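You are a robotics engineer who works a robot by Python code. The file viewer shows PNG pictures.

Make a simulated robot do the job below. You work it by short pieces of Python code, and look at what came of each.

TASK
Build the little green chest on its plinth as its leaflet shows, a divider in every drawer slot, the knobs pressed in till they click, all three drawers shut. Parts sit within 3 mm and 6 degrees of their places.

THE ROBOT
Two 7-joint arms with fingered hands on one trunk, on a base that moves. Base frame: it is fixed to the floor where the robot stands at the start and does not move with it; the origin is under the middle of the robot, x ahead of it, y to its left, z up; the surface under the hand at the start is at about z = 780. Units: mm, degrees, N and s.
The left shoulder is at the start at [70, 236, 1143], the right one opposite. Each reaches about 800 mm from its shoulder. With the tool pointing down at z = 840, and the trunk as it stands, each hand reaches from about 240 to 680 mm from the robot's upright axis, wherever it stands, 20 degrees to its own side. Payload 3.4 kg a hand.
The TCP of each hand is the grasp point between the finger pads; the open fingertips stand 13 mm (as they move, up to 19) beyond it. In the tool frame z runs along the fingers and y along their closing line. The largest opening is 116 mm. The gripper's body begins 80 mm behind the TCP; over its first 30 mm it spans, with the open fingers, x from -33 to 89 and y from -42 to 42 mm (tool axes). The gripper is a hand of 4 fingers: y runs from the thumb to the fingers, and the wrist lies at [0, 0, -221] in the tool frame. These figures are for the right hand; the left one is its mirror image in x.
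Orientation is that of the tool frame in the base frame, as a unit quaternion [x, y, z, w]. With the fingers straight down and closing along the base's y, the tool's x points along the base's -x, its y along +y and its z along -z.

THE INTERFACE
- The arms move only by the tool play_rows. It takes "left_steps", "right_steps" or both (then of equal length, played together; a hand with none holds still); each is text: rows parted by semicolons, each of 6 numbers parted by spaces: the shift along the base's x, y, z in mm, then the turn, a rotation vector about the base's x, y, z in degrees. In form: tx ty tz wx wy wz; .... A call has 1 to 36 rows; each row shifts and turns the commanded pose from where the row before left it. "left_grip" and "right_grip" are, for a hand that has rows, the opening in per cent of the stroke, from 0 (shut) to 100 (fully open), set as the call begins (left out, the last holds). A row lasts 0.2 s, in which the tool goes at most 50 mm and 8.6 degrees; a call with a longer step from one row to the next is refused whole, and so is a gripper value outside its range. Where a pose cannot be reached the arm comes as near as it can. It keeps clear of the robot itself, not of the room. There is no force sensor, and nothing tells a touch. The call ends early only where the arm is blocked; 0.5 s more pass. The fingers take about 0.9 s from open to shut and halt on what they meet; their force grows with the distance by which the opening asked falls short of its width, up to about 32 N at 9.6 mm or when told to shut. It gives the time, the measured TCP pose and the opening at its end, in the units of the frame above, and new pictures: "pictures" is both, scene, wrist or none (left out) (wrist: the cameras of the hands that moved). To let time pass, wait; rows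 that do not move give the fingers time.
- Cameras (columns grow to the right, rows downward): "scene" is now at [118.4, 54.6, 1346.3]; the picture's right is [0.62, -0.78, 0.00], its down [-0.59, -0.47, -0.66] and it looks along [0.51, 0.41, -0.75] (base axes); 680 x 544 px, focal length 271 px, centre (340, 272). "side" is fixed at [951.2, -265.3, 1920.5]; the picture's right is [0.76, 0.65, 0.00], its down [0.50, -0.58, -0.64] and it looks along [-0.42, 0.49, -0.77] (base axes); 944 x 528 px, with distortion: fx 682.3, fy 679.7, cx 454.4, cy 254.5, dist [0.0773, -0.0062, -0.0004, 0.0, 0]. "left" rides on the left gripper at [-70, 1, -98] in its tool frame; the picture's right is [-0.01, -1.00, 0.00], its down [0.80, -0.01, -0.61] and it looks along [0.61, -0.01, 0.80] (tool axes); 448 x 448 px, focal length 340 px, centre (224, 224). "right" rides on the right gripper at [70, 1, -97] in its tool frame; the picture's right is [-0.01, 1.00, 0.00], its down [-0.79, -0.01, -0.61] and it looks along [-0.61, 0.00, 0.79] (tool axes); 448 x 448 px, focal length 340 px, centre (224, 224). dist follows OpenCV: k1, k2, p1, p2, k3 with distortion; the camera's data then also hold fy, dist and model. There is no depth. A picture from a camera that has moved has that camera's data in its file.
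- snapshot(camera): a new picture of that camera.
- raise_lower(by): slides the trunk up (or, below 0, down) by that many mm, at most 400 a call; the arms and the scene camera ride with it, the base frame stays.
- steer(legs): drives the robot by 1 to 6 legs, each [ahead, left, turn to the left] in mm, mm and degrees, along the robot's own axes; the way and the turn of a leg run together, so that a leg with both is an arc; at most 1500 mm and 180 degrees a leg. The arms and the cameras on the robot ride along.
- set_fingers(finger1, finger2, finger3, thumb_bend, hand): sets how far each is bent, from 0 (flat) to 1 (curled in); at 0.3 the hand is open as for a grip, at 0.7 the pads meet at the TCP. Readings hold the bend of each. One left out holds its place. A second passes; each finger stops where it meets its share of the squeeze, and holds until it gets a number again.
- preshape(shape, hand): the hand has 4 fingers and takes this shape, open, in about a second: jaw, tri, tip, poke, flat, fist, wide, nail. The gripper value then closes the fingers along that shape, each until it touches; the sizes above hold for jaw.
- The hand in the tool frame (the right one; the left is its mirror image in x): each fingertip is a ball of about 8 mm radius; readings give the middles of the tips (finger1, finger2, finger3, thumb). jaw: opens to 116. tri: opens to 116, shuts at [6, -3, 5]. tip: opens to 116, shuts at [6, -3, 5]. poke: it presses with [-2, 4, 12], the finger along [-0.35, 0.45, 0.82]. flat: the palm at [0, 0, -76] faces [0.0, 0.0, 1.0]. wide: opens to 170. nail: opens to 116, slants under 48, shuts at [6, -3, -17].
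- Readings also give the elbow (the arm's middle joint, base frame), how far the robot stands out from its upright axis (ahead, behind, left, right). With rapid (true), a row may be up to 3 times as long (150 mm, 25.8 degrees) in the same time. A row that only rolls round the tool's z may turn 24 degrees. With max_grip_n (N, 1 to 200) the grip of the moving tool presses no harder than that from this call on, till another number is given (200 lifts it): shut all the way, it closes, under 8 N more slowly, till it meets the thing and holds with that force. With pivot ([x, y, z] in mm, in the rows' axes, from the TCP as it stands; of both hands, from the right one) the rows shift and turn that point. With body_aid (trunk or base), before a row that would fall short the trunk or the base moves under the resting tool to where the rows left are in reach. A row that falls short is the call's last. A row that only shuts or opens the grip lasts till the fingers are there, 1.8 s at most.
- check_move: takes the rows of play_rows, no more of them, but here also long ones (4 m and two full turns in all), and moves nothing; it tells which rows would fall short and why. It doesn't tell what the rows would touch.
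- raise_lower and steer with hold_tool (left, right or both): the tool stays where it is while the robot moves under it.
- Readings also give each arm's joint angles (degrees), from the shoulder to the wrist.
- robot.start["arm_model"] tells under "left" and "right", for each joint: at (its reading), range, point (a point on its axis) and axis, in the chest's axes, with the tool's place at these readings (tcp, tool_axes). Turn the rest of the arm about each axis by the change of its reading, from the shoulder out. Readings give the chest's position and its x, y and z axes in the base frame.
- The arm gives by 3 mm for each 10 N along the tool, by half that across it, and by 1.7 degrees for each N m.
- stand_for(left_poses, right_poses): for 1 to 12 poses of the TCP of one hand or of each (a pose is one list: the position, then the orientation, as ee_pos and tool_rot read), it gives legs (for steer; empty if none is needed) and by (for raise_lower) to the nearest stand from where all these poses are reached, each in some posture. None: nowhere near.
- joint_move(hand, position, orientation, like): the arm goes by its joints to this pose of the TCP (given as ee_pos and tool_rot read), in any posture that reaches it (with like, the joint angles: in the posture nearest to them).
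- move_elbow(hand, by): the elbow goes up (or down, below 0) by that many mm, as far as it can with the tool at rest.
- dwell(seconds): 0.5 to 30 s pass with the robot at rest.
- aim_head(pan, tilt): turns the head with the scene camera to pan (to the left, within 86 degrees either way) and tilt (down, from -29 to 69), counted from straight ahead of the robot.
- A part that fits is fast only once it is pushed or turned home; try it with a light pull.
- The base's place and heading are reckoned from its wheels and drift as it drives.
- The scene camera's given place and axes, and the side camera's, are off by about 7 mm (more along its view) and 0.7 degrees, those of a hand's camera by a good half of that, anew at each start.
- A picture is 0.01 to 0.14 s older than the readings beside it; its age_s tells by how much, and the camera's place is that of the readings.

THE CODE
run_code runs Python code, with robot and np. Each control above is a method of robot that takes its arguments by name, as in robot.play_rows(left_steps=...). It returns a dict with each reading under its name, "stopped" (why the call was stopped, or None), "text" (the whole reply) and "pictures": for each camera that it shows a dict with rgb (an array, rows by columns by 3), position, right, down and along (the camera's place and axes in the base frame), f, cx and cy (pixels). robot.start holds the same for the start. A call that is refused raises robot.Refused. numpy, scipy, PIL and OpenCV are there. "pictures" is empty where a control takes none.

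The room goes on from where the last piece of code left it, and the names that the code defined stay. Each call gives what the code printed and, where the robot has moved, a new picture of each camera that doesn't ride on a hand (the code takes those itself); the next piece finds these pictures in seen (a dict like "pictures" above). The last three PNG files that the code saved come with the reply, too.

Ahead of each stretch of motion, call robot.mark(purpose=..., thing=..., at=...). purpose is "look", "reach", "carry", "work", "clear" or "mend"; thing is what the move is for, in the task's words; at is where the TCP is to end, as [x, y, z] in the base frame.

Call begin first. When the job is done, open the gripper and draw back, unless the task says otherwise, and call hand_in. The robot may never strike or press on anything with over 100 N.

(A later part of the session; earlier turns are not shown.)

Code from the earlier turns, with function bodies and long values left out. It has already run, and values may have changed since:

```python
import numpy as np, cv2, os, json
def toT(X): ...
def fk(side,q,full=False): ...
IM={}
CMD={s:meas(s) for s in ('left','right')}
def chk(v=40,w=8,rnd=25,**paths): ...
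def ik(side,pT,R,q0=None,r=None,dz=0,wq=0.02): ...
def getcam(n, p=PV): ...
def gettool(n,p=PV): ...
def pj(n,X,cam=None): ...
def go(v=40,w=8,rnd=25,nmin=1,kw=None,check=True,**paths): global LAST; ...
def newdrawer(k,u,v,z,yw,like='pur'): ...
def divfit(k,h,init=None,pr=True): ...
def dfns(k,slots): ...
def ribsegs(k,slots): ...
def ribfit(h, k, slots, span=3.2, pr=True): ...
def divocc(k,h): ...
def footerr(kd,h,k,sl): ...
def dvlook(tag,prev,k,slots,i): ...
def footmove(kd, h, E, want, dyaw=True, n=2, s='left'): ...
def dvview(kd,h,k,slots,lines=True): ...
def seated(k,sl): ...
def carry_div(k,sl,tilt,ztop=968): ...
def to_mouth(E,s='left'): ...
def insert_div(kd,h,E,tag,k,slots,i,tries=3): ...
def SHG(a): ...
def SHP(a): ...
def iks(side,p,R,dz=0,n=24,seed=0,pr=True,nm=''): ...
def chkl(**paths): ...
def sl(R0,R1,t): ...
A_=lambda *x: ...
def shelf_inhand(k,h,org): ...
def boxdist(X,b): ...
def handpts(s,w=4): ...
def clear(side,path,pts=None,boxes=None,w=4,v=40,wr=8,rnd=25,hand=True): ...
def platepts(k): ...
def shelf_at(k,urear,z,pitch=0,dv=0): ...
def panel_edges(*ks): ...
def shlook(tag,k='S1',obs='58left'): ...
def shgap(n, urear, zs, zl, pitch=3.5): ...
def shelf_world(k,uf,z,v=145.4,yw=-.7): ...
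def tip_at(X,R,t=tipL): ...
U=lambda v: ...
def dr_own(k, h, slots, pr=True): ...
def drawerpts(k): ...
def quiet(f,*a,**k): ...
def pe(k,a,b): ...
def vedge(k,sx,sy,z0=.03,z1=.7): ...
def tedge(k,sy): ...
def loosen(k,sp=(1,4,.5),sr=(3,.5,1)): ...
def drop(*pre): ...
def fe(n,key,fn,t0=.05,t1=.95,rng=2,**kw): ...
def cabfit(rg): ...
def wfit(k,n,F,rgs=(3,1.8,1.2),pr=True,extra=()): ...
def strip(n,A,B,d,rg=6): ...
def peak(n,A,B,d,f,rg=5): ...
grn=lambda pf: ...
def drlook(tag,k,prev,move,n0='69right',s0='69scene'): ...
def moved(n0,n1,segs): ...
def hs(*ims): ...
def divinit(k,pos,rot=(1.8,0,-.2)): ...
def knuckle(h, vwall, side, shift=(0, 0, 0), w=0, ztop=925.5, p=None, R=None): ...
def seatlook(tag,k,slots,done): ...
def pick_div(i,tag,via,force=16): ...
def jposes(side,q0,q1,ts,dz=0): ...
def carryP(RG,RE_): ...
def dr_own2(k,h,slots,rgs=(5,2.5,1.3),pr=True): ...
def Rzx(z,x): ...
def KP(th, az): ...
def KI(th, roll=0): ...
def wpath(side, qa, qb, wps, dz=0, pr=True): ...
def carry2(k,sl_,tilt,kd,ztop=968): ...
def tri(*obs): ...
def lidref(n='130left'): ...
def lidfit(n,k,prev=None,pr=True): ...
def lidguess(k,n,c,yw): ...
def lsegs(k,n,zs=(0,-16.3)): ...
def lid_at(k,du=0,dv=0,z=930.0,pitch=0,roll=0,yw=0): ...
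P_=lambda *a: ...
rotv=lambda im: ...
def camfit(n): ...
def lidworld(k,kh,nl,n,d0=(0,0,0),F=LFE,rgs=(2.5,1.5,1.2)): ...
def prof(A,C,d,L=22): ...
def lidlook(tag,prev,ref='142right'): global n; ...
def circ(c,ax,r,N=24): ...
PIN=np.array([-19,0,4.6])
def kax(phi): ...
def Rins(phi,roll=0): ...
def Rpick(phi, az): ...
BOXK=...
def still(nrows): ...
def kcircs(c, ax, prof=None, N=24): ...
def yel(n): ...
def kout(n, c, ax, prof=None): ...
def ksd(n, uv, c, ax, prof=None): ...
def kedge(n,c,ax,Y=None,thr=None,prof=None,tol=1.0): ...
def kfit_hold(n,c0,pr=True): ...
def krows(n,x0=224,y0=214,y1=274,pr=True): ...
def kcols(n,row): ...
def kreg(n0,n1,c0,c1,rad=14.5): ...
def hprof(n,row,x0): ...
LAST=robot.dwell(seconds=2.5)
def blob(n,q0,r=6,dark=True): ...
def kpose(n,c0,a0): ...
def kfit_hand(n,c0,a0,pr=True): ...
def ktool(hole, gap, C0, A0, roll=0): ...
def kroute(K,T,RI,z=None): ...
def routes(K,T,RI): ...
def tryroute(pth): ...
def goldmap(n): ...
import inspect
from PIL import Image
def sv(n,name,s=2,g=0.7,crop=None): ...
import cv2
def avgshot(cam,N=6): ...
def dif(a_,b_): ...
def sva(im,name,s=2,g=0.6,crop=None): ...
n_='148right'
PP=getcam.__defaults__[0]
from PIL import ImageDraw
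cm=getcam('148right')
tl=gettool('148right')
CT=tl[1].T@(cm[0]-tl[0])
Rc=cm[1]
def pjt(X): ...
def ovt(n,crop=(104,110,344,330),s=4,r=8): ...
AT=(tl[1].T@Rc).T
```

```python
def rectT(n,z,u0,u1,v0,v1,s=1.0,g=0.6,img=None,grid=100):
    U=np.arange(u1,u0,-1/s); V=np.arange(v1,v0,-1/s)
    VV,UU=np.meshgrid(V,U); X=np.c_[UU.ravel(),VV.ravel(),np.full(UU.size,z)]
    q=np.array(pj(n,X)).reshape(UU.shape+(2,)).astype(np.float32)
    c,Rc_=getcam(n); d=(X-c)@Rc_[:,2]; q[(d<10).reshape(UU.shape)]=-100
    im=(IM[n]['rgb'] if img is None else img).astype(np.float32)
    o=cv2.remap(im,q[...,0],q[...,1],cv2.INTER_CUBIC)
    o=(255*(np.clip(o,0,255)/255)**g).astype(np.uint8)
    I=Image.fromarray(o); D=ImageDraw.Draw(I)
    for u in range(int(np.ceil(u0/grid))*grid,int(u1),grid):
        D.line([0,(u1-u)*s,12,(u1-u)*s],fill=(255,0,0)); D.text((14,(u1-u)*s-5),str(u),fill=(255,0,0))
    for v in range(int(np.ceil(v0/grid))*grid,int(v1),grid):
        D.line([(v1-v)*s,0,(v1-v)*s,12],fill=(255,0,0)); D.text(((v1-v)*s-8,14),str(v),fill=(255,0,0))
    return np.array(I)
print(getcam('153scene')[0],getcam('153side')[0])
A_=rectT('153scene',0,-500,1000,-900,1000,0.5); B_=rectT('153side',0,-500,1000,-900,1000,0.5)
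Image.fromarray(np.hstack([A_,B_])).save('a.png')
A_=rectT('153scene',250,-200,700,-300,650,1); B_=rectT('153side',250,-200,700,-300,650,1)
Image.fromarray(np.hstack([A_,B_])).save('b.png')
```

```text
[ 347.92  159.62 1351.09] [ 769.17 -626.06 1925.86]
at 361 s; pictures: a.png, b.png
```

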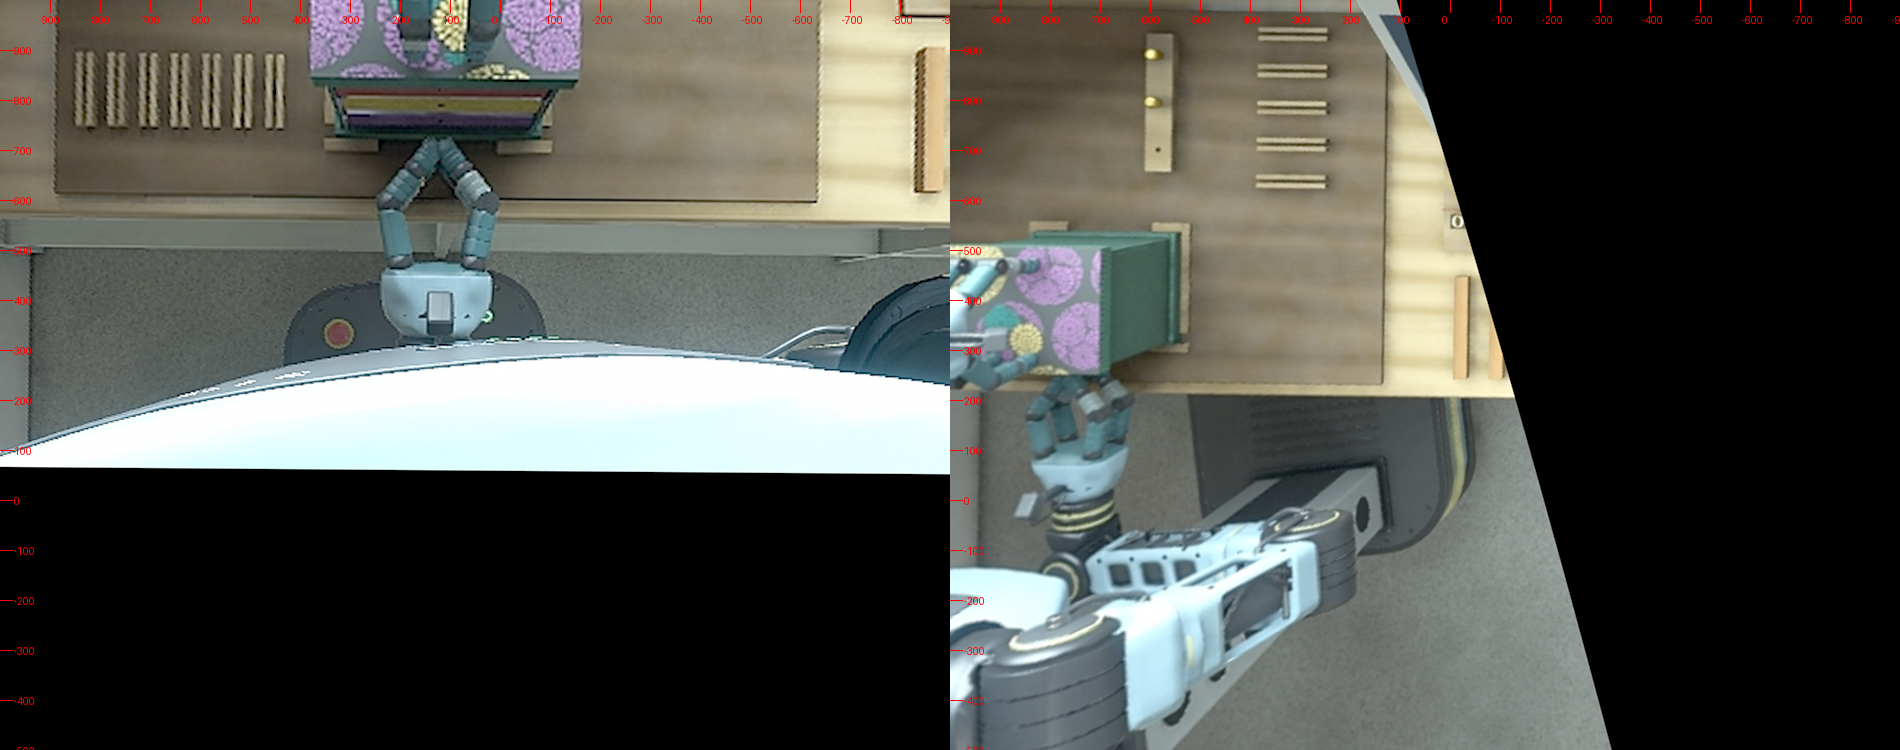

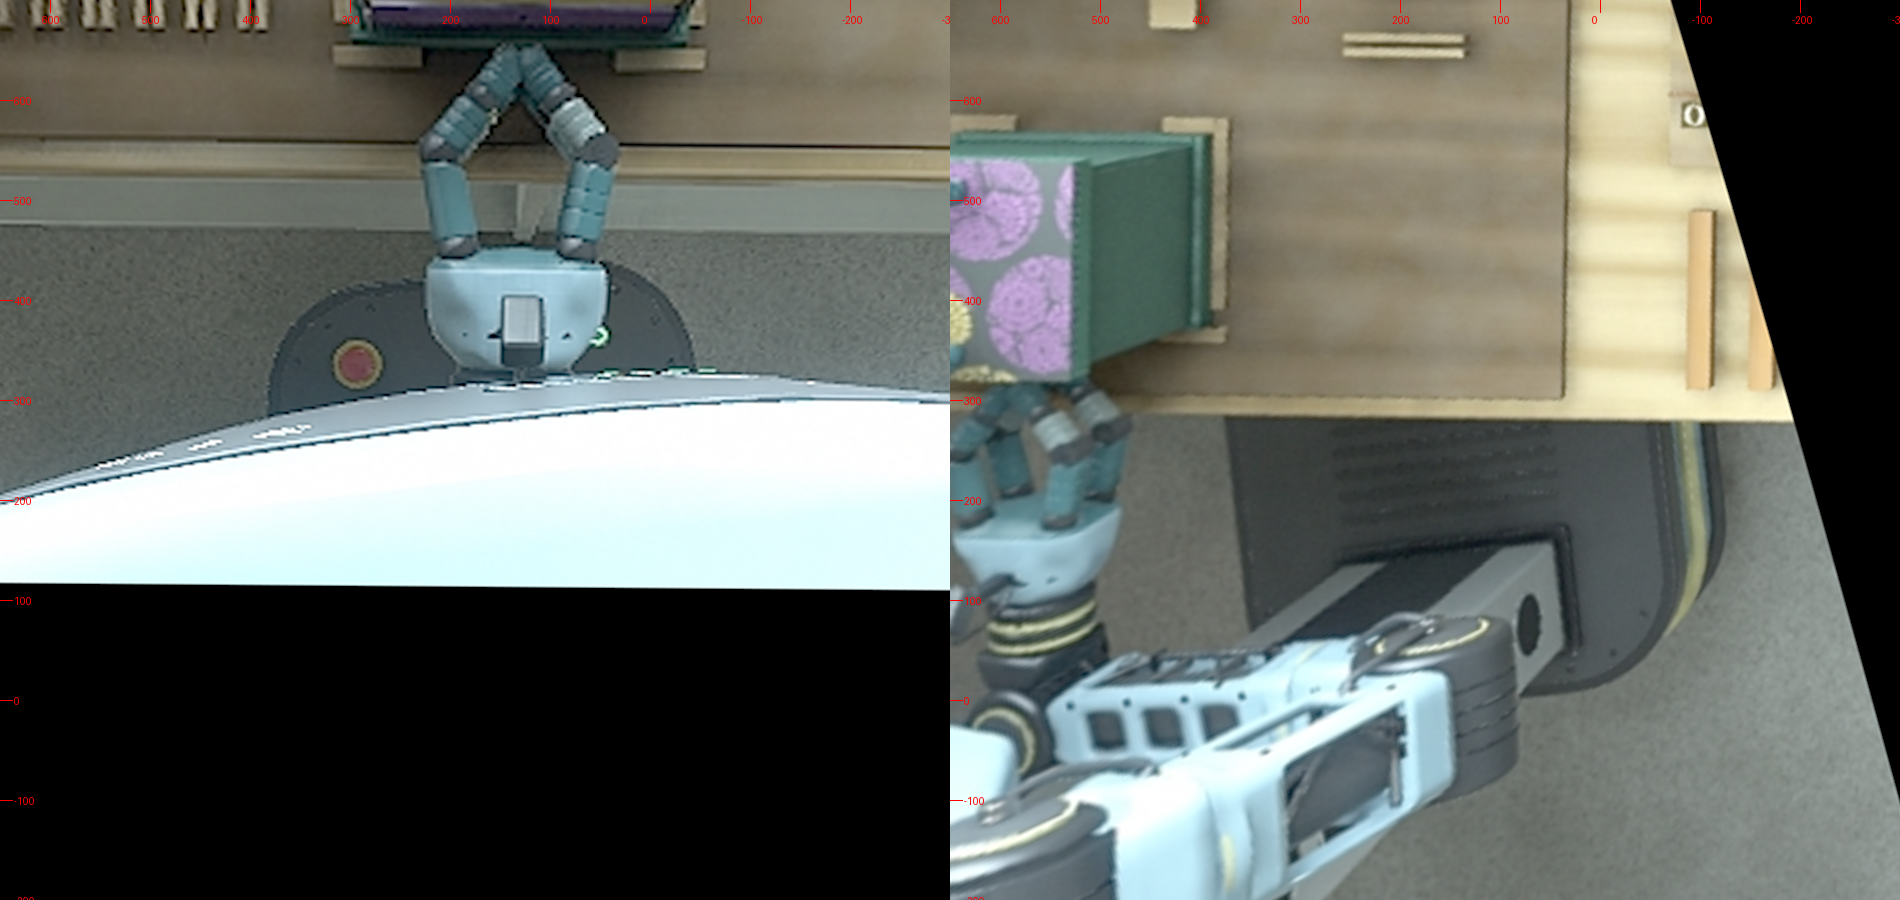

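```python
print([k for k in IM if k.endswith('scene')])
sv('0scene','a.png',2.6,0.55); sv('0side','b.png',2,0.6)
```

```text
['0scene', '1scene', '2scene', '3scene', '4scene', '5scene', '6scene', '11scene', '13scene', '14scene', '18scene', '19scene', '22scene', '26scene', '27scene', '28scene', '30scene', '31scene', '32scene', '33scene', '35scene', '36scene', '55scene', '56scene', '57scene', '58scene', '69scene', '70scene', '71scene', '72scene', '73scene', '88scene', '89scene', '94scene', '97scene', '98scene', '99scene', '100scene', '101scene', '102scene', '103scene', '106scene', '127scene', '128scene', '132scene', '134scene', '142scene', '143scene', '144scene', '145scene', '146scene', '153scene']
at 361 s; pictures: a.png, b.png
```

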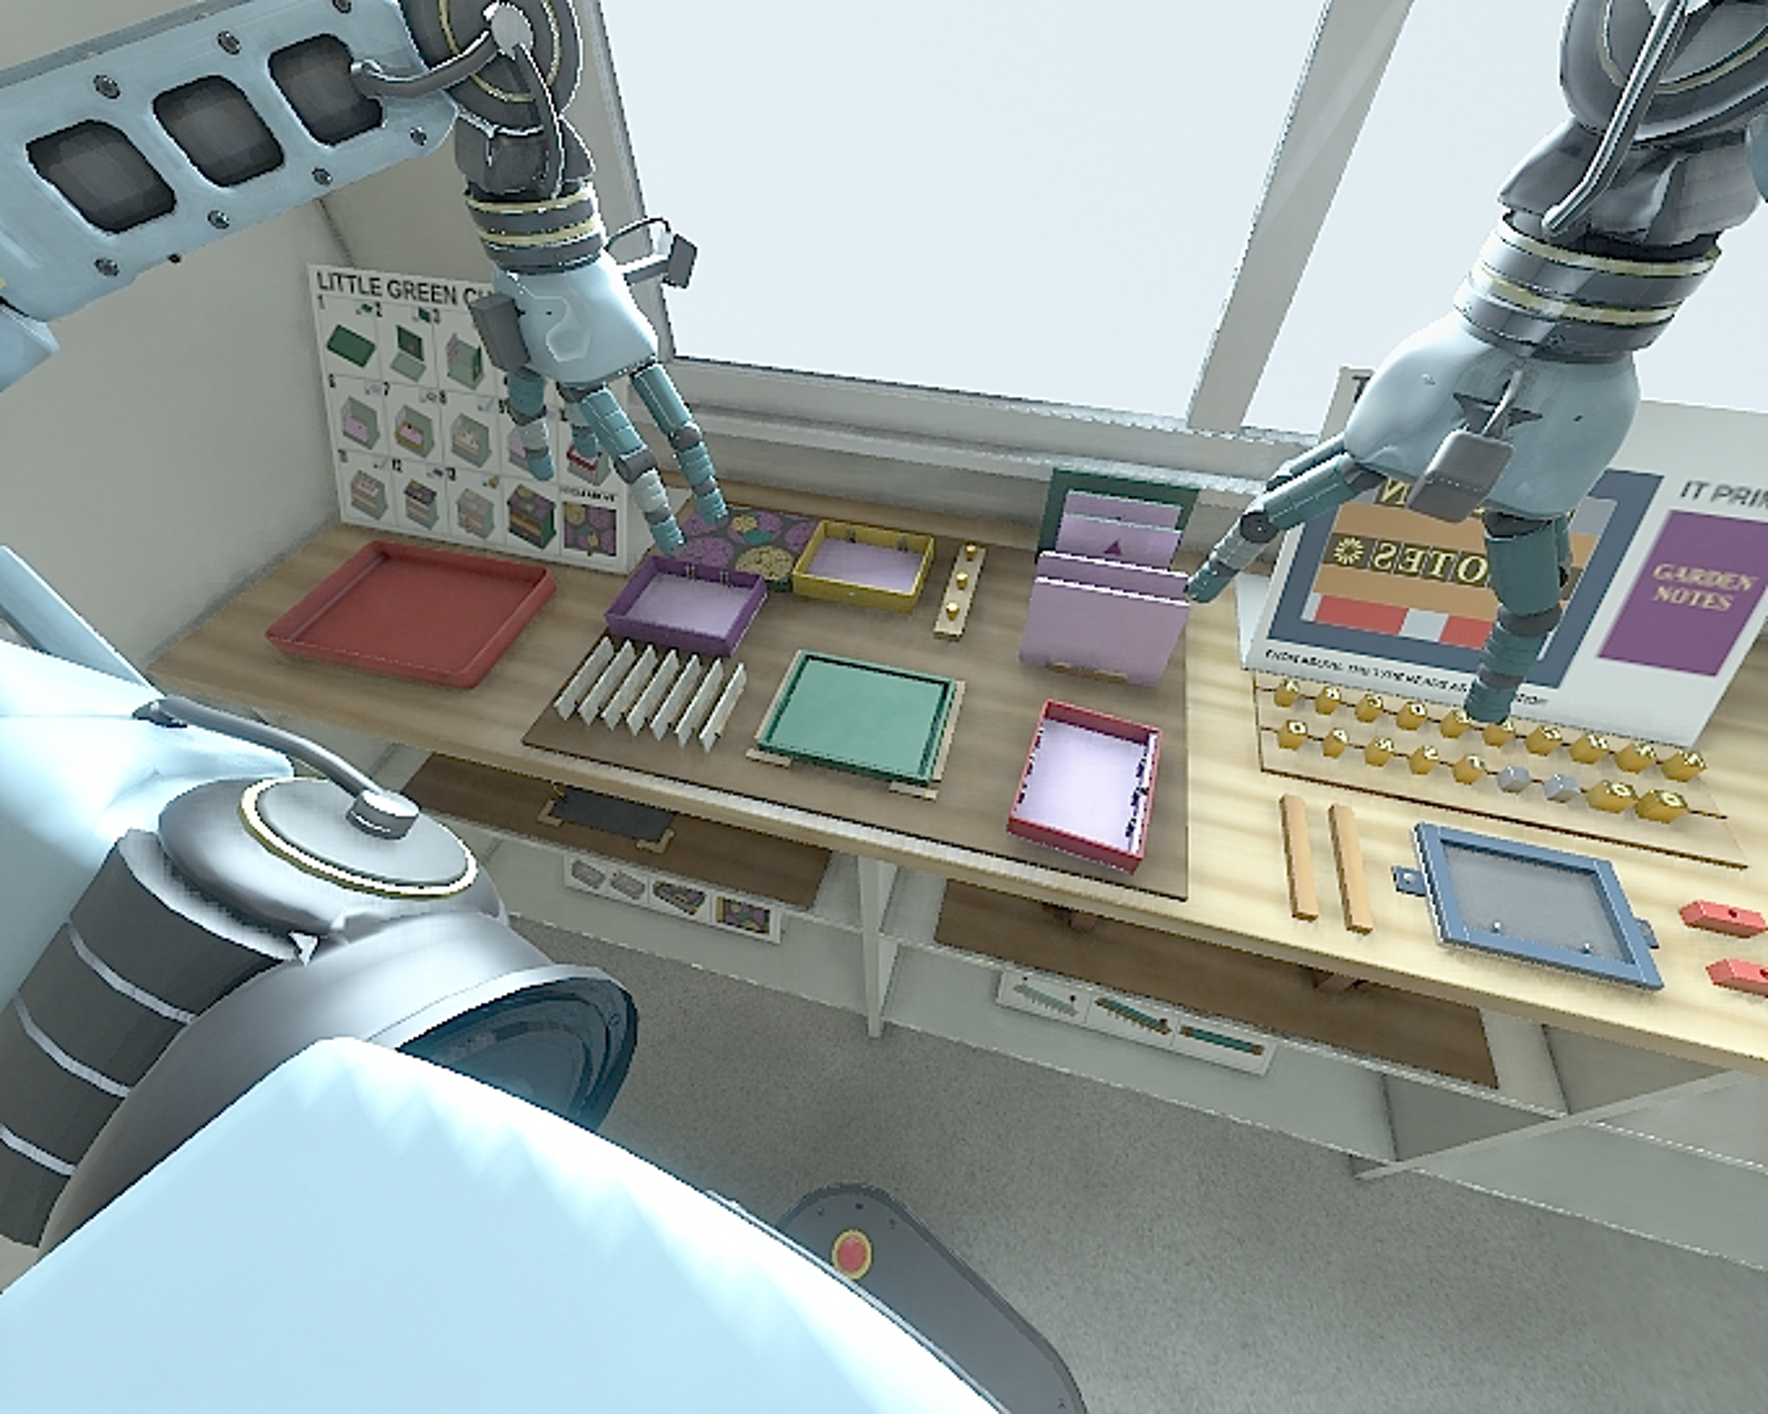

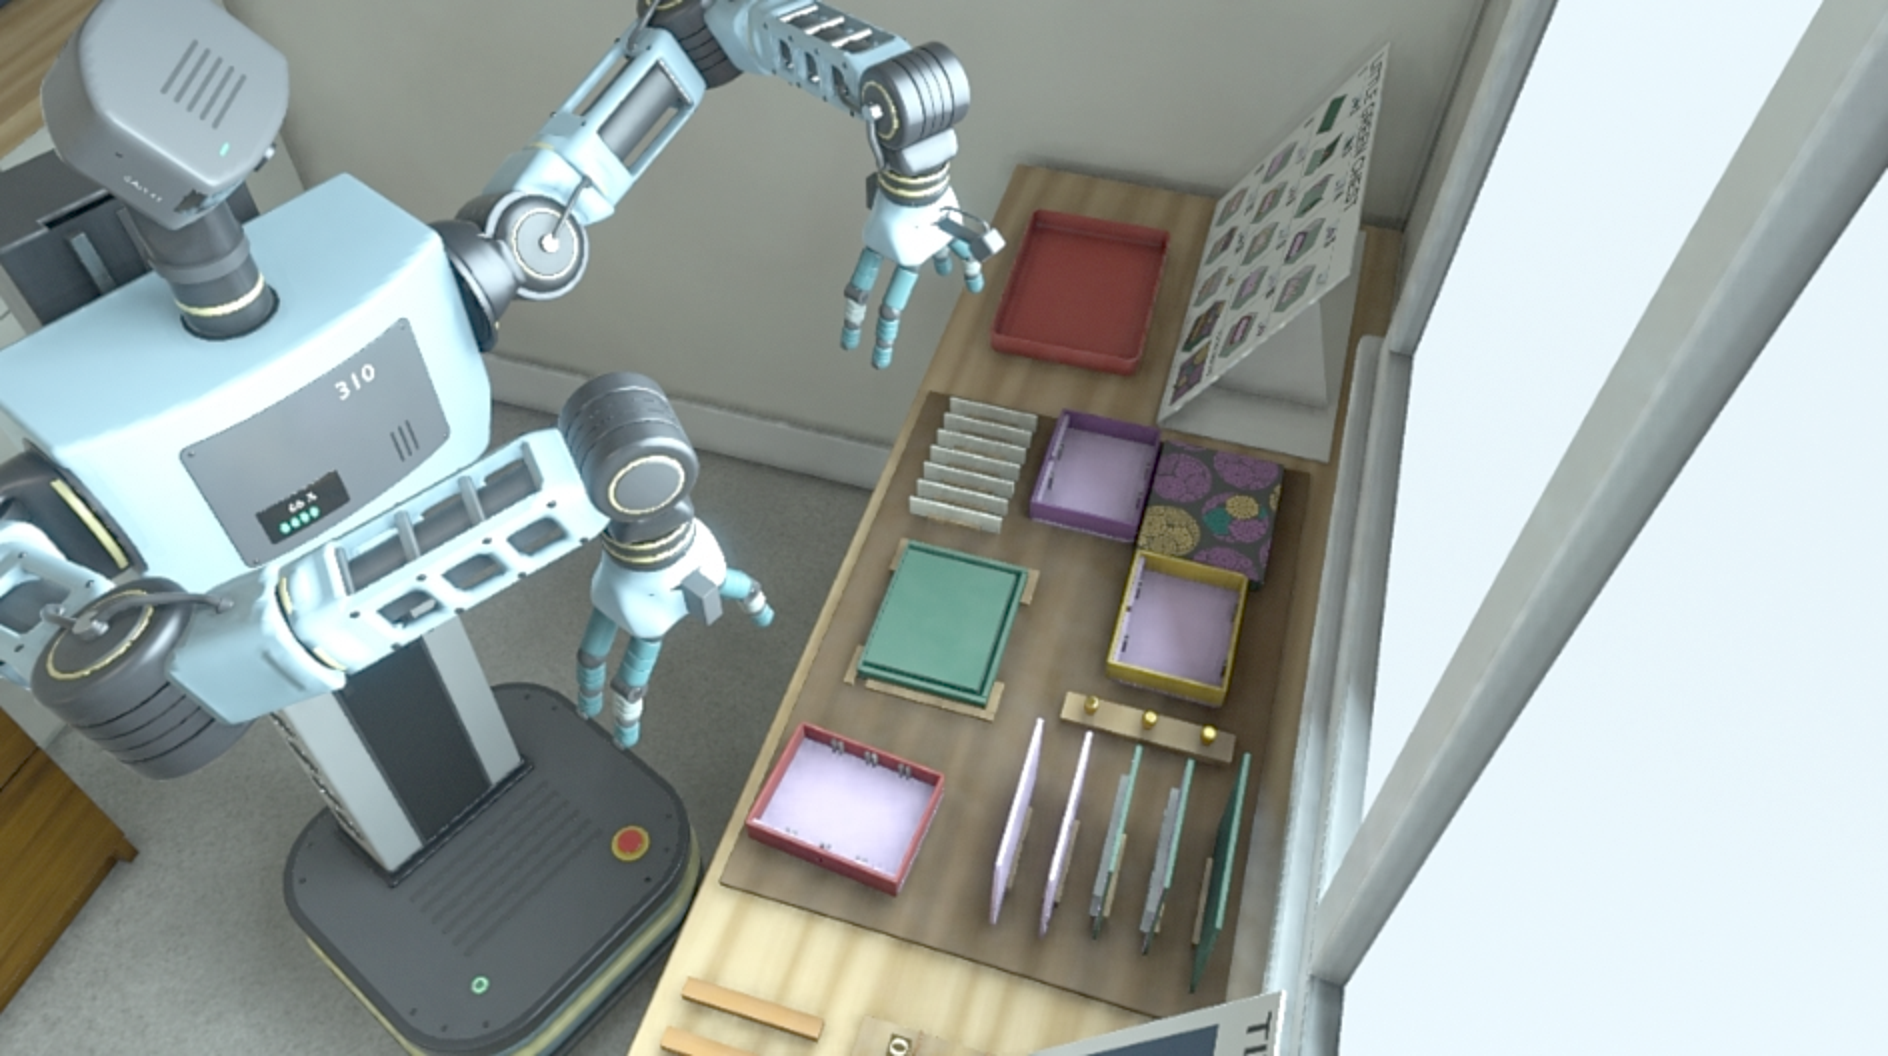

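```python
Rp=Rpick(5,90); RI=Rins(5)
print(Rp.as_matrix(),RI.as_matrix())
K_=np.array([730.5,100.7,838.]); T_=np.array([476.8,146,838.8])
rt=routes(K_,T_,RI)
print(rt.keys())
for nm in ['back','A']:
    print(nm)
    for p_,R_ in rt[nm]:
        M=R_.as_matrix(); print(np.round(p_),'x',np.round(M[:,0],2),'y',np.round(M[:,1],2),'z',np.round(M[:,2],2))
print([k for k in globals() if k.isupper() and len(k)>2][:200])
```

```text
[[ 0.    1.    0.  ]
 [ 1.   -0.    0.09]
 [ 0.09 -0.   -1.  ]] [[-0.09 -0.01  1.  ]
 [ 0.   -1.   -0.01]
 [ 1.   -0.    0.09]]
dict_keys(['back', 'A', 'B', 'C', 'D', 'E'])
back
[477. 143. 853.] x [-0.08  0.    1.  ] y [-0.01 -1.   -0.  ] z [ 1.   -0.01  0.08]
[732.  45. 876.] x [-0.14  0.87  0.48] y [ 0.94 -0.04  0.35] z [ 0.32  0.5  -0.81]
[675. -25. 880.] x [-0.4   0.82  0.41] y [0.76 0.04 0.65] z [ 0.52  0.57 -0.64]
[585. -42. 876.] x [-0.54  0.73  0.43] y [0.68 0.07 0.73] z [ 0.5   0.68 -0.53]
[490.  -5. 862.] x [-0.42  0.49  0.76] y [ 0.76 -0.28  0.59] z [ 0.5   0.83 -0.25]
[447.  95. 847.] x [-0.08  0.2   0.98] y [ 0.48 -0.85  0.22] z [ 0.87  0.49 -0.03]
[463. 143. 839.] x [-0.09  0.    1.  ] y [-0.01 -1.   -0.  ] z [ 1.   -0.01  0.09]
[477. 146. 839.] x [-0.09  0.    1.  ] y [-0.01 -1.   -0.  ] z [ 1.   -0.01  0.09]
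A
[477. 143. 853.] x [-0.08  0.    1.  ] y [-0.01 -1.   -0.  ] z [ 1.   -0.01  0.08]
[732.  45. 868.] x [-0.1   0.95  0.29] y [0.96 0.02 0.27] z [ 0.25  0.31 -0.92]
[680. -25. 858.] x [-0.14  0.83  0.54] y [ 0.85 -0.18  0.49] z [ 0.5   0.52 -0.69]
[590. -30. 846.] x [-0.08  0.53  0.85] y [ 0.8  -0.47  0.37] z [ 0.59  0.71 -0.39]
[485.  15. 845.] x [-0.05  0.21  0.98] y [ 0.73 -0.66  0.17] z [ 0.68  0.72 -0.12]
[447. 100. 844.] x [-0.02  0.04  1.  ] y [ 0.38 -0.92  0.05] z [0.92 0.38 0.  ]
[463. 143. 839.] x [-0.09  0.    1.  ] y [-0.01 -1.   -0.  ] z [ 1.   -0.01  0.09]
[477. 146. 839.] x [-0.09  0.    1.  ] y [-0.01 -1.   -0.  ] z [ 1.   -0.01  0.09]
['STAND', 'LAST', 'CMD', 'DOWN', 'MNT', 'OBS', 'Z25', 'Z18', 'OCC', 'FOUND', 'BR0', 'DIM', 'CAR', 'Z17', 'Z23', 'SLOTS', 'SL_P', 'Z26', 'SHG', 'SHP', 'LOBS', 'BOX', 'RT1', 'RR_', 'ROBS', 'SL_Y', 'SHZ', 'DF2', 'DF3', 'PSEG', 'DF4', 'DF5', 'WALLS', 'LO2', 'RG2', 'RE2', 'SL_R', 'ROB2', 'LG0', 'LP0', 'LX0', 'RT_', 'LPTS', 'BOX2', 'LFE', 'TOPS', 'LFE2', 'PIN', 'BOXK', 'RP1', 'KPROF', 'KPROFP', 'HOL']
at 361 s; pictures: none, as the robot has not moved
```

```python
am=robot.start['arm_model']
for s in ['right','left']:
    J=am[s]['joints'] if 'joints' in am[s] else am[s]
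    print(s,[j['range'] for j in J] if isinstance(J,list) else J.keys())
for k in ['146right','147right','150right','153right']:
    print(k,IM[k]['rd']['right_joint angles'],np.round(toT(np.array(IM[k]['rd']['right_elbow']))))
print(ik('right',CMD['right'][0],CMD['right'][1]))
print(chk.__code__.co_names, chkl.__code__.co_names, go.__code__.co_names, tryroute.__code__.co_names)
print(BOXK)
```

```text
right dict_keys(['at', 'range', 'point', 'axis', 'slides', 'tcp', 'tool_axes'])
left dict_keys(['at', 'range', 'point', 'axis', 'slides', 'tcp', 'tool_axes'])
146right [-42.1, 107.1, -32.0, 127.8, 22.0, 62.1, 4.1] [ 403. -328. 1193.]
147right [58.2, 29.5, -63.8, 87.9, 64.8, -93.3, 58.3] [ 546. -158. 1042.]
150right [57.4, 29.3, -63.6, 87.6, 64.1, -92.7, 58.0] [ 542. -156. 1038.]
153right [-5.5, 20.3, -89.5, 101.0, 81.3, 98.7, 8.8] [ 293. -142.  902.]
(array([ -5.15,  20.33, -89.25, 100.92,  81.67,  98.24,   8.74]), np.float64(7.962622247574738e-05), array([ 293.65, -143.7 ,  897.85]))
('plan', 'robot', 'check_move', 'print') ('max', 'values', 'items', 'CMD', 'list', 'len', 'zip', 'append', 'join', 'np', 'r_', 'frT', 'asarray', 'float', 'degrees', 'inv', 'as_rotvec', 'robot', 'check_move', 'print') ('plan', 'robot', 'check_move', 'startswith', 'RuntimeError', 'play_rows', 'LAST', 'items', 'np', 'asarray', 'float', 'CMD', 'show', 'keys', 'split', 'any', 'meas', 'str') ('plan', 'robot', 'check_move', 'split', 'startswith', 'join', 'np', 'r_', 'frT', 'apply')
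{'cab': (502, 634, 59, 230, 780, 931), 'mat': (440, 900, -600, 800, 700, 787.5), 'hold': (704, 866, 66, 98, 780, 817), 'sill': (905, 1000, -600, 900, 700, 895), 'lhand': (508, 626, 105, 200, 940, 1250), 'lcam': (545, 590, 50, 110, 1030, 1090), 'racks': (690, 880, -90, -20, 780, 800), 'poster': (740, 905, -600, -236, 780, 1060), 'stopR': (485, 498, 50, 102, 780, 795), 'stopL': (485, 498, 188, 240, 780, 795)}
at 361 s; pictures: none, as the robot has not moved
```

```python
print(np.array(am['right']['range']).T); print(np.array(am['left']['range']).T)
for az in [0,30,60,90,135,180,-90]:
    R_=Rpick(5,az); p_=np.array([784.2,81.6,810.5])-R_.apply(PIN)
    print('az',az); iks('right',p_,R_)
print('ins'); iks('right',CMD['right'][0],CMD['right'][1])
```

```text
[[ -66.  -23. -147.    2. -164. -115. -172.]
 [ 170.  147.  147.  144.  164.  115.  172.]]
[[ -66.  -23. -147.    2. -164. -115. -172.]
 [ 170.  147.  147.  144.  164.  115.  172.]]
az 0
     [  74   24  -88   66 -105   77  -40] margin 38 elbow [ 569. -128. 1094.] 8
     [ 71  24 -82  66  70 -80 140] margin 32 elbow [ 566. -127. 1082.] 13
az 30
     [  75   24  -89   66 -103   75  -70] margin 40 elbow [ 569. -128. 1095.] 9
     [ 78  24 -94  66  82 -73 111] margin 42 elbow [ 572. -127. 1106.] 14
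az 60
     [  80   24  -99   66  -92   70 -100] margin 45 elbow [ 574. -126. 1116.] 8
     [ 78  24 -94  66  84 -73  80] margin 42 elbow [ 572. -127. 1106.] 16
az 90
     [  80   24  -98   66  -90   72 -131] margin 41 elbow [ 574. -126. 1115.] 6
     [  84   23 -105   66   95  -68   49] margin 42 elbow [ 577. -123. 1129.] 16
az 135
     [  43    2  -23   66 -158  107  164] margin 6 elbow [514. -48. 983.] 1
     [  83   23 -104   66   96  -72    3] margin 43 elbow [ 577. -123. 1126.] 18
az 180
     [  72   23  -84   65 -100   85  139] margin 30 elbow [ 567. -126. 1086.] 8
     [ 76  24 -91  65  85 -82 -41] margin 33 elbow [ 571. -126. 1100.] 15
az -90
     [  89   21 -115   66  -83   71   51] margin 32 elbow [ 580. -115. 1149.] 10
     [  79   23  -97   66   82  -80 -129] margin 35 elbow [ 574. -125. 1112.] 7
ins
     [-25  17 -68 101  65  81  14] margin 34 elbow [ 210. -138.  915.] 8
     [ -45    5  -48  101 -138  -65 -154] margin 18 elbow [131. -95. 954.] 9
at 361 s; pictures: none, as the robot has not moved
```

```python
from scipy.spatial.transform import Rotation as Rot
def Reul(psi,th):
    ps,t=np.radians(psi),np.radians(th)
    z=np.array([np.cos(t)*np.cos(ps),np.cos(t)*np.sin(ps),-np.sin(t)])
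    y=np.array([np.sin(ps),-np.cos(ps),0.]); x=np.cross(y,z)
    return Rot.from_matrix(np.c_[x,y,z])
print(Reul(90,85).as_matrix()-Rpick(5,90).as_matrix(), Reul(-0.7,-5).as_matrix()-Rins(5).as_matrix())
def dense(wps,step=12):
    # wps: (u,v,z,psi,th) -> smooth dense path
    from scipy.interpolate import PchipInterpolator
    W=np.array(wps,float); d=np.sqrt((np.diff(W[:,:3],axis=0)**2).sum(1)+((np.diff(W[:,3:],axis=0)*4)**2).sum(1))
    t=np.r_[0,np.cumsum(d)]; f=PchipInterpolator(t,W); N=int(np.ceil(t[-1]/step))
    return [(w[:3],Reul(w[3],w[4])) for w in f(np.linspace(0,t[-1],N+1))[1:]]
def track(side,pth,q0,every=3):
    q=np.array(q0,float)
    for i,(p_,R_) in enumerate(pth):
        q,e,el=ik(side,p_,R_,q0=q)
        if i%every==0 or i==len(pth)-1: print(np.round(p_),np.round(q),'%.2f'%e,np.round(el))
    return q
K2=np.array([784.2,81.6,810.5])
pk=K2-Reul(90,85).apply(PIN); print(pk,PIN)
wps=[(476.8,146,838.8,-0.7,-5),(466,110,841,10,-4),(474,50,846,32,4),(540,0,855,55,25),(640,-5,862,72,50),(735,45,860,85,74),(pk[0],pk[1],845,90,85)]
pth=dense(wps)
track('right',pth,LAST['right_joint angles'] if 'right_joint angles' in LAST else IM['153right']['rd']['right_joint angles'])
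chk(right=pth,v=45,w=8.4,rnd=5)
clear('right',pth,boxes=BOXK)
```

```text
[[-0. -0.  0.]
 [-0.  0. -0.]
 [-0.  0.  0.]] [[-0.  0.  0.]
 [-0. -0.  0.]
 [ 0. -0.  0.]]
[784.2  100.13 816.74] [-19.    0.    4.6]
[474. 138. 839.] [ -5.  24. -90. 103.  81.  97.  10.] 0.00 [ 296. -158.  902.]
[466. 115. 841.] [ -4.  33. -93. 110.  81.  93.  13.] 0.00 [ 305. -200.  919.]
[467.  94. 842.] [ -2.  43. -96. 116.  81.  88.  17.] 0.00 [ 318. -239.  944.]
[469.  74. 844.] [  1.  54. -98. 122.  81.  82.  21.] 0.00 [ 332. -276.  978.]
[472.  56. 845.] [   4.   64. -100.  127.   80.   74.   27.] 0.00 [ 342. -305. 1018.]
[479.  40. 847.] [   7.   74. -100.  131.   79.   65.   33.] 0.00 [ 347. -325. 1059.]
[492.  25. 849.] [ 11.  83. -98. 135.  79.  55.  40.] 0.00 [ 348. -339. 1103.]
[510.  11. 852.] [ 15.  92. -94. 137.  78.  42.  48.] 0.00 [ 344. -346. 1143.]
[530.   2. 854.] [ 19.  97. -89. 138.  76.  29.  57.] 0.00 [ 339. -347. 1169.]
[549.  -1. 856.] [ 22. 100. -81. 138.  70.  17.  68.] 0.01 [ 339. -347. 1181.]
[571.  -3. 858.] [  8. 100. -59. 136.  49.   8.  96.] 0.04 [ 352. -344. 1189.]
[595.  -4. 860.] [-27. 109. -19. 133.  41.   7. 114.] 0.01 [ 400. -326. 1224.]
[619.  -5. 861.] [-37. 124.  -7. 129.  43.  11. 122.] 0.00 [ 447. -289. 1264.]
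[642.  -5. 862.] [-41. 138.  -3. 123.  44.  16. 129.] 0.00 [ 483. -240. 1296.]
[665.  -0. 862.] [-44. 144.   2. 118.  24.  17. 154.] 0.02 [ 500. -212. 1304.]
[687.  11. 862.] [-48. 144.   8. 112.   6.  19. 169.] 13.06 [ 510. -209. 1293.]
[710.  26. 861.] [-52. 144.  12. 107.   2.  21. 169.] 34.07 [ 520. -206. 1280.]
[731.  42. 860.] [-56. 144.  17. 101.  -2.  23. 169.] 54.04 [ 528. -203. 1267.]
[752.  60. 857.] [-61. 144.  22.  96.  -6.  25. 169.] 72.79 [ 537. -200. 1251.]
[772.  83. 850.] [-63. 144.  25.  95.  -9.  22. 169.] 92.71 [ 540. -198. 1244.]
[784. 100. 845.] [-63. 144.  26.  96. -10.  20. 169.] 108.01 [ 540. -198. 1244.]
Traceback (most recent call last):
  File "code288", line 25, in <module>
    chk(right=pth,v=45,w=8.4,rnd=5)
    ~~~^^^^^^^^^^^^^^^^^^^^^^^^^^^^
  File "code11", line 50, in chk
    out,n,_=plan(paths,v,w,rnd);r=robot.check_move(**out);print(n,'rows:',r['text']);return r
            ~~~~^^^^^^^^^^^^^^^
  File "code11", line 34, in plan
    D={s:dense([CMD[s]]+list(p),rnd) for s,p in paths.items()}
         ~~~~~^^^^^^^^^^^^^^^^^^^^^^
  File "code288", line 11, in dense
    W=np.array(wps,float); d=np.sqrt((np.diff(W[:,:3],axis=0)**2).sum(1)+((np.diff(W[:,3:],axis=0)*4)**2).sum(1))
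ValueError: setting an array element with a sequence. The requested array has an inhomogeneous shape after 2 dimensions. The detected shape was (61, 2) + inhomogeneous part.
at 361 s; pictures: none, as the robot has not moved
```

```python
import linecache
import re
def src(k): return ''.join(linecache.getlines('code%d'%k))
s11=src(11); exec(s11[s11.index('def dense'):s11.index('def cost')])
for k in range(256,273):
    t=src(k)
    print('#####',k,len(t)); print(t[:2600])
```

```text
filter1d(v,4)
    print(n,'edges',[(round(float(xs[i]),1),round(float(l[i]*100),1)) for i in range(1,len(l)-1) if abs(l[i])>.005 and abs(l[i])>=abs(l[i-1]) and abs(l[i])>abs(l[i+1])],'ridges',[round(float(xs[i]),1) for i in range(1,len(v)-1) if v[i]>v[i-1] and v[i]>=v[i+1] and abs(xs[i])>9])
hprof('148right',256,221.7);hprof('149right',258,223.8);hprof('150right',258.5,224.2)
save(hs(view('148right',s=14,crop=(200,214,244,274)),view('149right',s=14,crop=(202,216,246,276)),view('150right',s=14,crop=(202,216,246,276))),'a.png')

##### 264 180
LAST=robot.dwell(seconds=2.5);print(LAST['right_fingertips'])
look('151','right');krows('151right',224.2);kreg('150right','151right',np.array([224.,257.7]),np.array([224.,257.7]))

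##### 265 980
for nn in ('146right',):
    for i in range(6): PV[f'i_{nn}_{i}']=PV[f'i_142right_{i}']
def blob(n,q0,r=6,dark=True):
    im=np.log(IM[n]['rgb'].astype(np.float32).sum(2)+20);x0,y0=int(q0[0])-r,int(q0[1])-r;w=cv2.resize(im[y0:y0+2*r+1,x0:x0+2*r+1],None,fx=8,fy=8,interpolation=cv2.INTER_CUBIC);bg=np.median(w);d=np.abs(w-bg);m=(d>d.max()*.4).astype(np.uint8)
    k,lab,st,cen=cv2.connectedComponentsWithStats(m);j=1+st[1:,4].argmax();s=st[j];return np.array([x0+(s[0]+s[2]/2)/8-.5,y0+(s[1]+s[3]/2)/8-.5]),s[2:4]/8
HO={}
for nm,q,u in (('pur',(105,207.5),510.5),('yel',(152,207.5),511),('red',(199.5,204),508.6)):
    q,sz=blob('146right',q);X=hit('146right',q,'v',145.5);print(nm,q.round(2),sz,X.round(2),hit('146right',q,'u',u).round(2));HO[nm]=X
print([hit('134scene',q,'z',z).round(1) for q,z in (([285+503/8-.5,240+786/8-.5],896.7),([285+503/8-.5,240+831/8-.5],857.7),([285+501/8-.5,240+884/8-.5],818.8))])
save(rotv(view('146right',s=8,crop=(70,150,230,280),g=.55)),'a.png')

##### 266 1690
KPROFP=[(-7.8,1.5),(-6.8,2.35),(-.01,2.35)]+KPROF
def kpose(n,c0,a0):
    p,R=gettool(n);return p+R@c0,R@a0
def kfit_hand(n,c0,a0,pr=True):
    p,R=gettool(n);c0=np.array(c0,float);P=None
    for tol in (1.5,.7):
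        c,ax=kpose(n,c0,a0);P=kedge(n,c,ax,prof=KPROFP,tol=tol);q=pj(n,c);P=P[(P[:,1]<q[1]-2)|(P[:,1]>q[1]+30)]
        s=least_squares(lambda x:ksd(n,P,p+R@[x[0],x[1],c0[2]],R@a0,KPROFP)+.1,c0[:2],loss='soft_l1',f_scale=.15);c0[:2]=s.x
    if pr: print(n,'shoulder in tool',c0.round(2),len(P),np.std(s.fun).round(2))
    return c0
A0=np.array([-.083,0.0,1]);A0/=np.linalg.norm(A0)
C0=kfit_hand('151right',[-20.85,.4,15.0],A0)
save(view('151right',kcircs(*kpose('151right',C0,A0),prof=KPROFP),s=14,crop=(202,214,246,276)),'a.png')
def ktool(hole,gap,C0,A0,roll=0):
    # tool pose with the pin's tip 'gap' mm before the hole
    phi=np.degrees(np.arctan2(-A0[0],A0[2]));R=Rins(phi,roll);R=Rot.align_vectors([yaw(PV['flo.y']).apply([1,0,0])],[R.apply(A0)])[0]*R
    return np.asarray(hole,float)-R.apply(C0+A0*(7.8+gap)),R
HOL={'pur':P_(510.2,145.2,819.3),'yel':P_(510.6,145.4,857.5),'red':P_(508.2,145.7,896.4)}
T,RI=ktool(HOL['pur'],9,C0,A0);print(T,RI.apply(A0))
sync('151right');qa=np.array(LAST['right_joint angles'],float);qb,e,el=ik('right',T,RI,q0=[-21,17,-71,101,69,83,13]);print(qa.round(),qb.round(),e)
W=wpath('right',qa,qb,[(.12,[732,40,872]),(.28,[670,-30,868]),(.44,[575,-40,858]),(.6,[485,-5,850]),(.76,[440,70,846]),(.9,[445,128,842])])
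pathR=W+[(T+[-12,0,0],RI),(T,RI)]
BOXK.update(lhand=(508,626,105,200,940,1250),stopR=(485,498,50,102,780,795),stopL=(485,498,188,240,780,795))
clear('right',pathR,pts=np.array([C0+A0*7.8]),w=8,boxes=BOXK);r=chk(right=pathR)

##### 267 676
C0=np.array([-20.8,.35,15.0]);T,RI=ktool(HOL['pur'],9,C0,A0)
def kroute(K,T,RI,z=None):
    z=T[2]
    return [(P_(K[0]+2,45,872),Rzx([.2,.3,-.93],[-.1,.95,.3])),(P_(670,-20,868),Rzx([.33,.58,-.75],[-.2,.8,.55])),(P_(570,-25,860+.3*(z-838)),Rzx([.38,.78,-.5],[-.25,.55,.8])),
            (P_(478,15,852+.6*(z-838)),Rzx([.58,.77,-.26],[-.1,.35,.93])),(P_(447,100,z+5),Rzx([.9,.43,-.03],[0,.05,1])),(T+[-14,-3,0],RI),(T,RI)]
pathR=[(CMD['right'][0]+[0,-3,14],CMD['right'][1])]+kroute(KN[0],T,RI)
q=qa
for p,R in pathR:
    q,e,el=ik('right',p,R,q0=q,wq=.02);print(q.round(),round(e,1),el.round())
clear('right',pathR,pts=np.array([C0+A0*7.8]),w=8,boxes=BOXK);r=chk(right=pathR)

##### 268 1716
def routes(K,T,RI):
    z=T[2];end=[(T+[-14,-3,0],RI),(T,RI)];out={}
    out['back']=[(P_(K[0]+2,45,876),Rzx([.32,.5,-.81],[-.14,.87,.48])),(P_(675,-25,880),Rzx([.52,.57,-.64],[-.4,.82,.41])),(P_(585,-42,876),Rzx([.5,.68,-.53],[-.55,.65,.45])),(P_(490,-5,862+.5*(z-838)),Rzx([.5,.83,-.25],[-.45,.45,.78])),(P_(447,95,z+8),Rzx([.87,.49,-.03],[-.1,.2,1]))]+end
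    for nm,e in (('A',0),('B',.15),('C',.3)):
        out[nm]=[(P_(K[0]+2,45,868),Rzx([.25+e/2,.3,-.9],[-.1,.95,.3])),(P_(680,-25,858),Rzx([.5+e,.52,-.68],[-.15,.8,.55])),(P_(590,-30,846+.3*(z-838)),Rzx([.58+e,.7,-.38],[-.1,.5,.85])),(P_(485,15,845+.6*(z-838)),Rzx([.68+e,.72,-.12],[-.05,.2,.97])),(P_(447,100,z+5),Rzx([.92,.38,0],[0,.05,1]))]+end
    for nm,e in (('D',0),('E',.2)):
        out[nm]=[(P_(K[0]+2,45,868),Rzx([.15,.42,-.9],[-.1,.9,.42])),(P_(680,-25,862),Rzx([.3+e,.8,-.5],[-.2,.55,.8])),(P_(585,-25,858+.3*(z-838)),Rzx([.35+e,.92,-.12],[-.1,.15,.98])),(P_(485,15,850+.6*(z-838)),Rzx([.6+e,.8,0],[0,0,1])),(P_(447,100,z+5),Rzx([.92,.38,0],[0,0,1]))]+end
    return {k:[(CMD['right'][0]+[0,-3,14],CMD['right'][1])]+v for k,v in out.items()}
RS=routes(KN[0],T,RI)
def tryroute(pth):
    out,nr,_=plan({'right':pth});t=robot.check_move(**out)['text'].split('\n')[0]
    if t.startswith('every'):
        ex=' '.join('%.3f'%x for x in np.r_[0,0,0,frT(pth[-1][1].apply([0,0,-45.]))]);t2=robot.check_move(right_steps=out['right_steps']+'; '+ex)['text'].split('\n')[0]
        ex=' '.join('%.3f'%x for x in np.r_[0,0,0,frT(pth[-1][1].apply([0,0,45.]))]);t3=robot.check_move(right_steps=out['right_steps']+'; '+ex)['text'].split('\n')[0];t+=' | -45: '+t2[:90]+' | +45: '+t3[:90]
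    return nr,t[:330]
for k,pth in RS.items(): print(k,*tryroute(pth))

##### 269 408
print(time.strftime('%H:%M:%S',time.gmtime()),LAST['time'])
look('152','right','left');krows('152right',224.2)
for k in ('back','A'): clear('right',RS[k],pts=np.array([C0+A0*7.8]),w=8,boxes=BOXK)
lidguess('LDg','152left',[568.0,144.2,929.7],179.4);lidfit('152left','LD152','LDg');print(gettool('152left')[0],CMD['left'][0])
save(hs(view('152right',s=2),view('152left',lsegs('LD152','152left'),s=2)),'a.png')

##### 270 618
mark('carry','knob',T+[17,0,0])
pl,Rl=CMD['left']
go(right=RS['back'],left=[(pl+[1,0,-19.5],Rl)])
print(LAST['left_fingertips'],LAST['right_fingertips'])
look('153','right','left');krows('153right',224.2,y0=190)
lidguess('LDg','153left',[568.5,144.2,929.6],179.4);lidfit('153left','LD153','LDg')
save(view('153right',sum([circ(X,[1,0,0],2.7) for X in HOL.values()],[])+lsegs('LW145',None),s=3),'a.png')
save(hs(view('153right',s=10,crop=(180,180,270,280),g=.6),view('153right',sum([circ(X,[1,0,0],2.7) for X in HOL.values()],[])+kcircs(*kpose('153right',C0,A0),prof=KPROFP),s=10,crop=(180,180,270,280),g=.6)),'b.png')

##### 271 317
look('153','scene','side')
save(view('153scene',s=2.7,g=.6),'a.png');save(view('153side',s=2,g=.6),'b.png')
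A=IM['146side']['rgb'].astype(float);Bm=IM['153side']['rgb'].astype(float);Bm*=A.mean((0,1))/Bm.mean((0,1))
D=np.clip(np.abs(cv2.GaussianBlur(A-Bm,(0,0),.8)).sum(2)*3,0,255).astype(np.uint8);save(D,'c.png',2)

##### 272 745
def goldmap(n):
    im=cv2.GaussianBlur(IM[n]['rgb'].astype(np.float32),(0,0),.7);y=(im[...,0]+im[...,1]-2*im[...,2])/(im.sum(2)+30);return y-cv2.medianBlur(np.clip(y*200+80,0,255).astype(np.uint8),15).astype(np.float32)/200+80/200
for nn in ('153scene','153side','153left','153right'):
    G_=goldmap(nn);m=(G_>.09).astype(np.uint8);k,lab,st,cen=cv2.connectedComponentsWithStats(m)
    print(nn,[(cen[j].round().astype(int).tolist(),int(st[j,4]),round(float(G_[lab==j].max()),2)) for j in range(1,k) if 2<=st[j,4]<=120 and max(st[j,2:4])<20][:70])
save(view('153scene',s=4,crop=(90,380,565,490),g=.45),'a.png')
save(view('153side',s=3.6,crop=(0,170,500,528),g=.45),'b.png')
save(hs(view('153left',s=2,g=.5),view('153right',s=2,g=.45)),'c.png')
at 361 s; pictures: none, as the robot has not moved
```

```python
ks=[k for k in IM if k.endswith('right') or k.endswith('left')]
prevr={}
for k in ks:
    r=IM[k]['rd']; s='left' if k.endswith('left') else 'right'
    q=np.array(r[s+'_joint angles']); w_=r[s+'_width']
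    if s in prevr:
        k0,q0_,w0,t0=prevr[s]
        if w0<6 and w_<6 and np.abs(q-q0_).max()>20: print(k0,k,'dt %.1f'%(r['time']-t0),np.round(q-q0_))
    prevr[s]=(k,q,w_,r['time'])
```

```text
4right 5right dt 4.8 [ 7.  4.  2. 56.  5.  4. 53.]
12right 13right dt 5.3 [ 10.  10.  -4.  65.   9.   0. 145.]
40left 41left dt 4.5 [  8. -48.  -4. -16.  -3.  14.  25.]
47gleft 48left dt 5.0 [ 13. -48.  -9. -21.  -1.  24.  24.]
57right 58right dt 6.5 [ -62.  -28.   -5.   13.  107.   30. -208.]
68left 69left dt 4.3 [-31.  17. -17.  65. -36.  15.  52.]
75gleft 76left dt 4.5 [ 12. -38.  -7. -12.  -1.  14.  18.]
81gleft 82left dt 3.7 [ 13. -33.  -7.  -9.  -2.  25.  17.]
88right 89right dt 6.6 [ -63.  -22.    3.   20.  102.   34. -211.]
97right 98right dt 4.8 [-17. -50.   4.  13. -29. -51. 126.]
107gleft 108left dt 4.8 [ 15. -34.  -4.  -8.   2.  22.  18.]
114left 115left dt 3.3 [ 12. -25.  -1.  -3.   5.  17.  13.]
152right 153right dt 5.5 [-63.  -9. -26.  13.  17. 191. -49.]
at 361 s; pictures: none, as the robot has not moved
```

```python
def drift(side,Q,T_,pt=(-19,0,5.)):
    # integral of Jdot*qdot in tool axes, mm/s (Q: dense joint path, even in time)
    Q=np.array(Q,float); dt=T_/(len(Q)-1); out=np.zeros(3); pt=np.array(pt,float)
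    for i in range(len(Q)-1):
        qm=(Q[i]+Q[i+1])/2; qd=(Q[i+1]-Q[i])/dt; e=0.01
        def X(q):
            p_,R_=fk(side,q); return p_+R_@pt
        acc=(X(qm+qd*e)-2*X(qm)+X(qm-qd*e))/e**2
        out+=-fk(side,qm)[1].T@acc*dt
    return out
prs=[('4right','5right'),('12right','13right'),('57right','58right'),('68left','69left'),('88right','89right'),('97right','98right'),('40left','41left'),('152right','153right')]
for k0,k1 in prs:
    s='left' if k0.endswith('left') else 'right'
    qa_,qb_=[np.array(IM[k]['rd'][s+'_joint angles']) for k in (k0,k1)]; T_=IM[k1]['rd']['time']-IM[k0]['rd']['time']-1.3
    print(k0,k1,round(T_,1),drift(s,np.linspace(qa_,qb_,30),T_).round())
def cr(n,crop=(104,130,344,330),s=1.95):
    x=(255*(IM[n]['rgb'][crop[1]:crop[3],crop[0]:crop[2]]/255.)**0.7).astype(np.uint8)
    return np.array(Image.fromarray(x).resize((int(x.shape[1]*s),int(x.shape[0]*s)),Image.BICUBIC))
rows=[np.hstack([cr(k,(0,0,448,448),1.05) for pr_ in prs[i:i+2] for k in pr_]) for i in (0,2,4)]
Image.fromarray(np.vstack(rows)).save('a.png')
```

```text
4right 5right 3.5 [-65. -51. -13.]
12right 13right 4.0 [ 50. -10. -21.]
57right 58right 5.2 [ -2.  -9. 186.]
68left 69left 3.0 [  6. -29. 108.]
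88right 89right 5.3 [  2. -25. 187.]
97right 98right 3.5 [20.  8. 84.]
40left 41left 3.2 [44. -1. 47.]
152right 153right 4.2 [ 58. -94. 486.]
at 361 s; pictures: a.png
```

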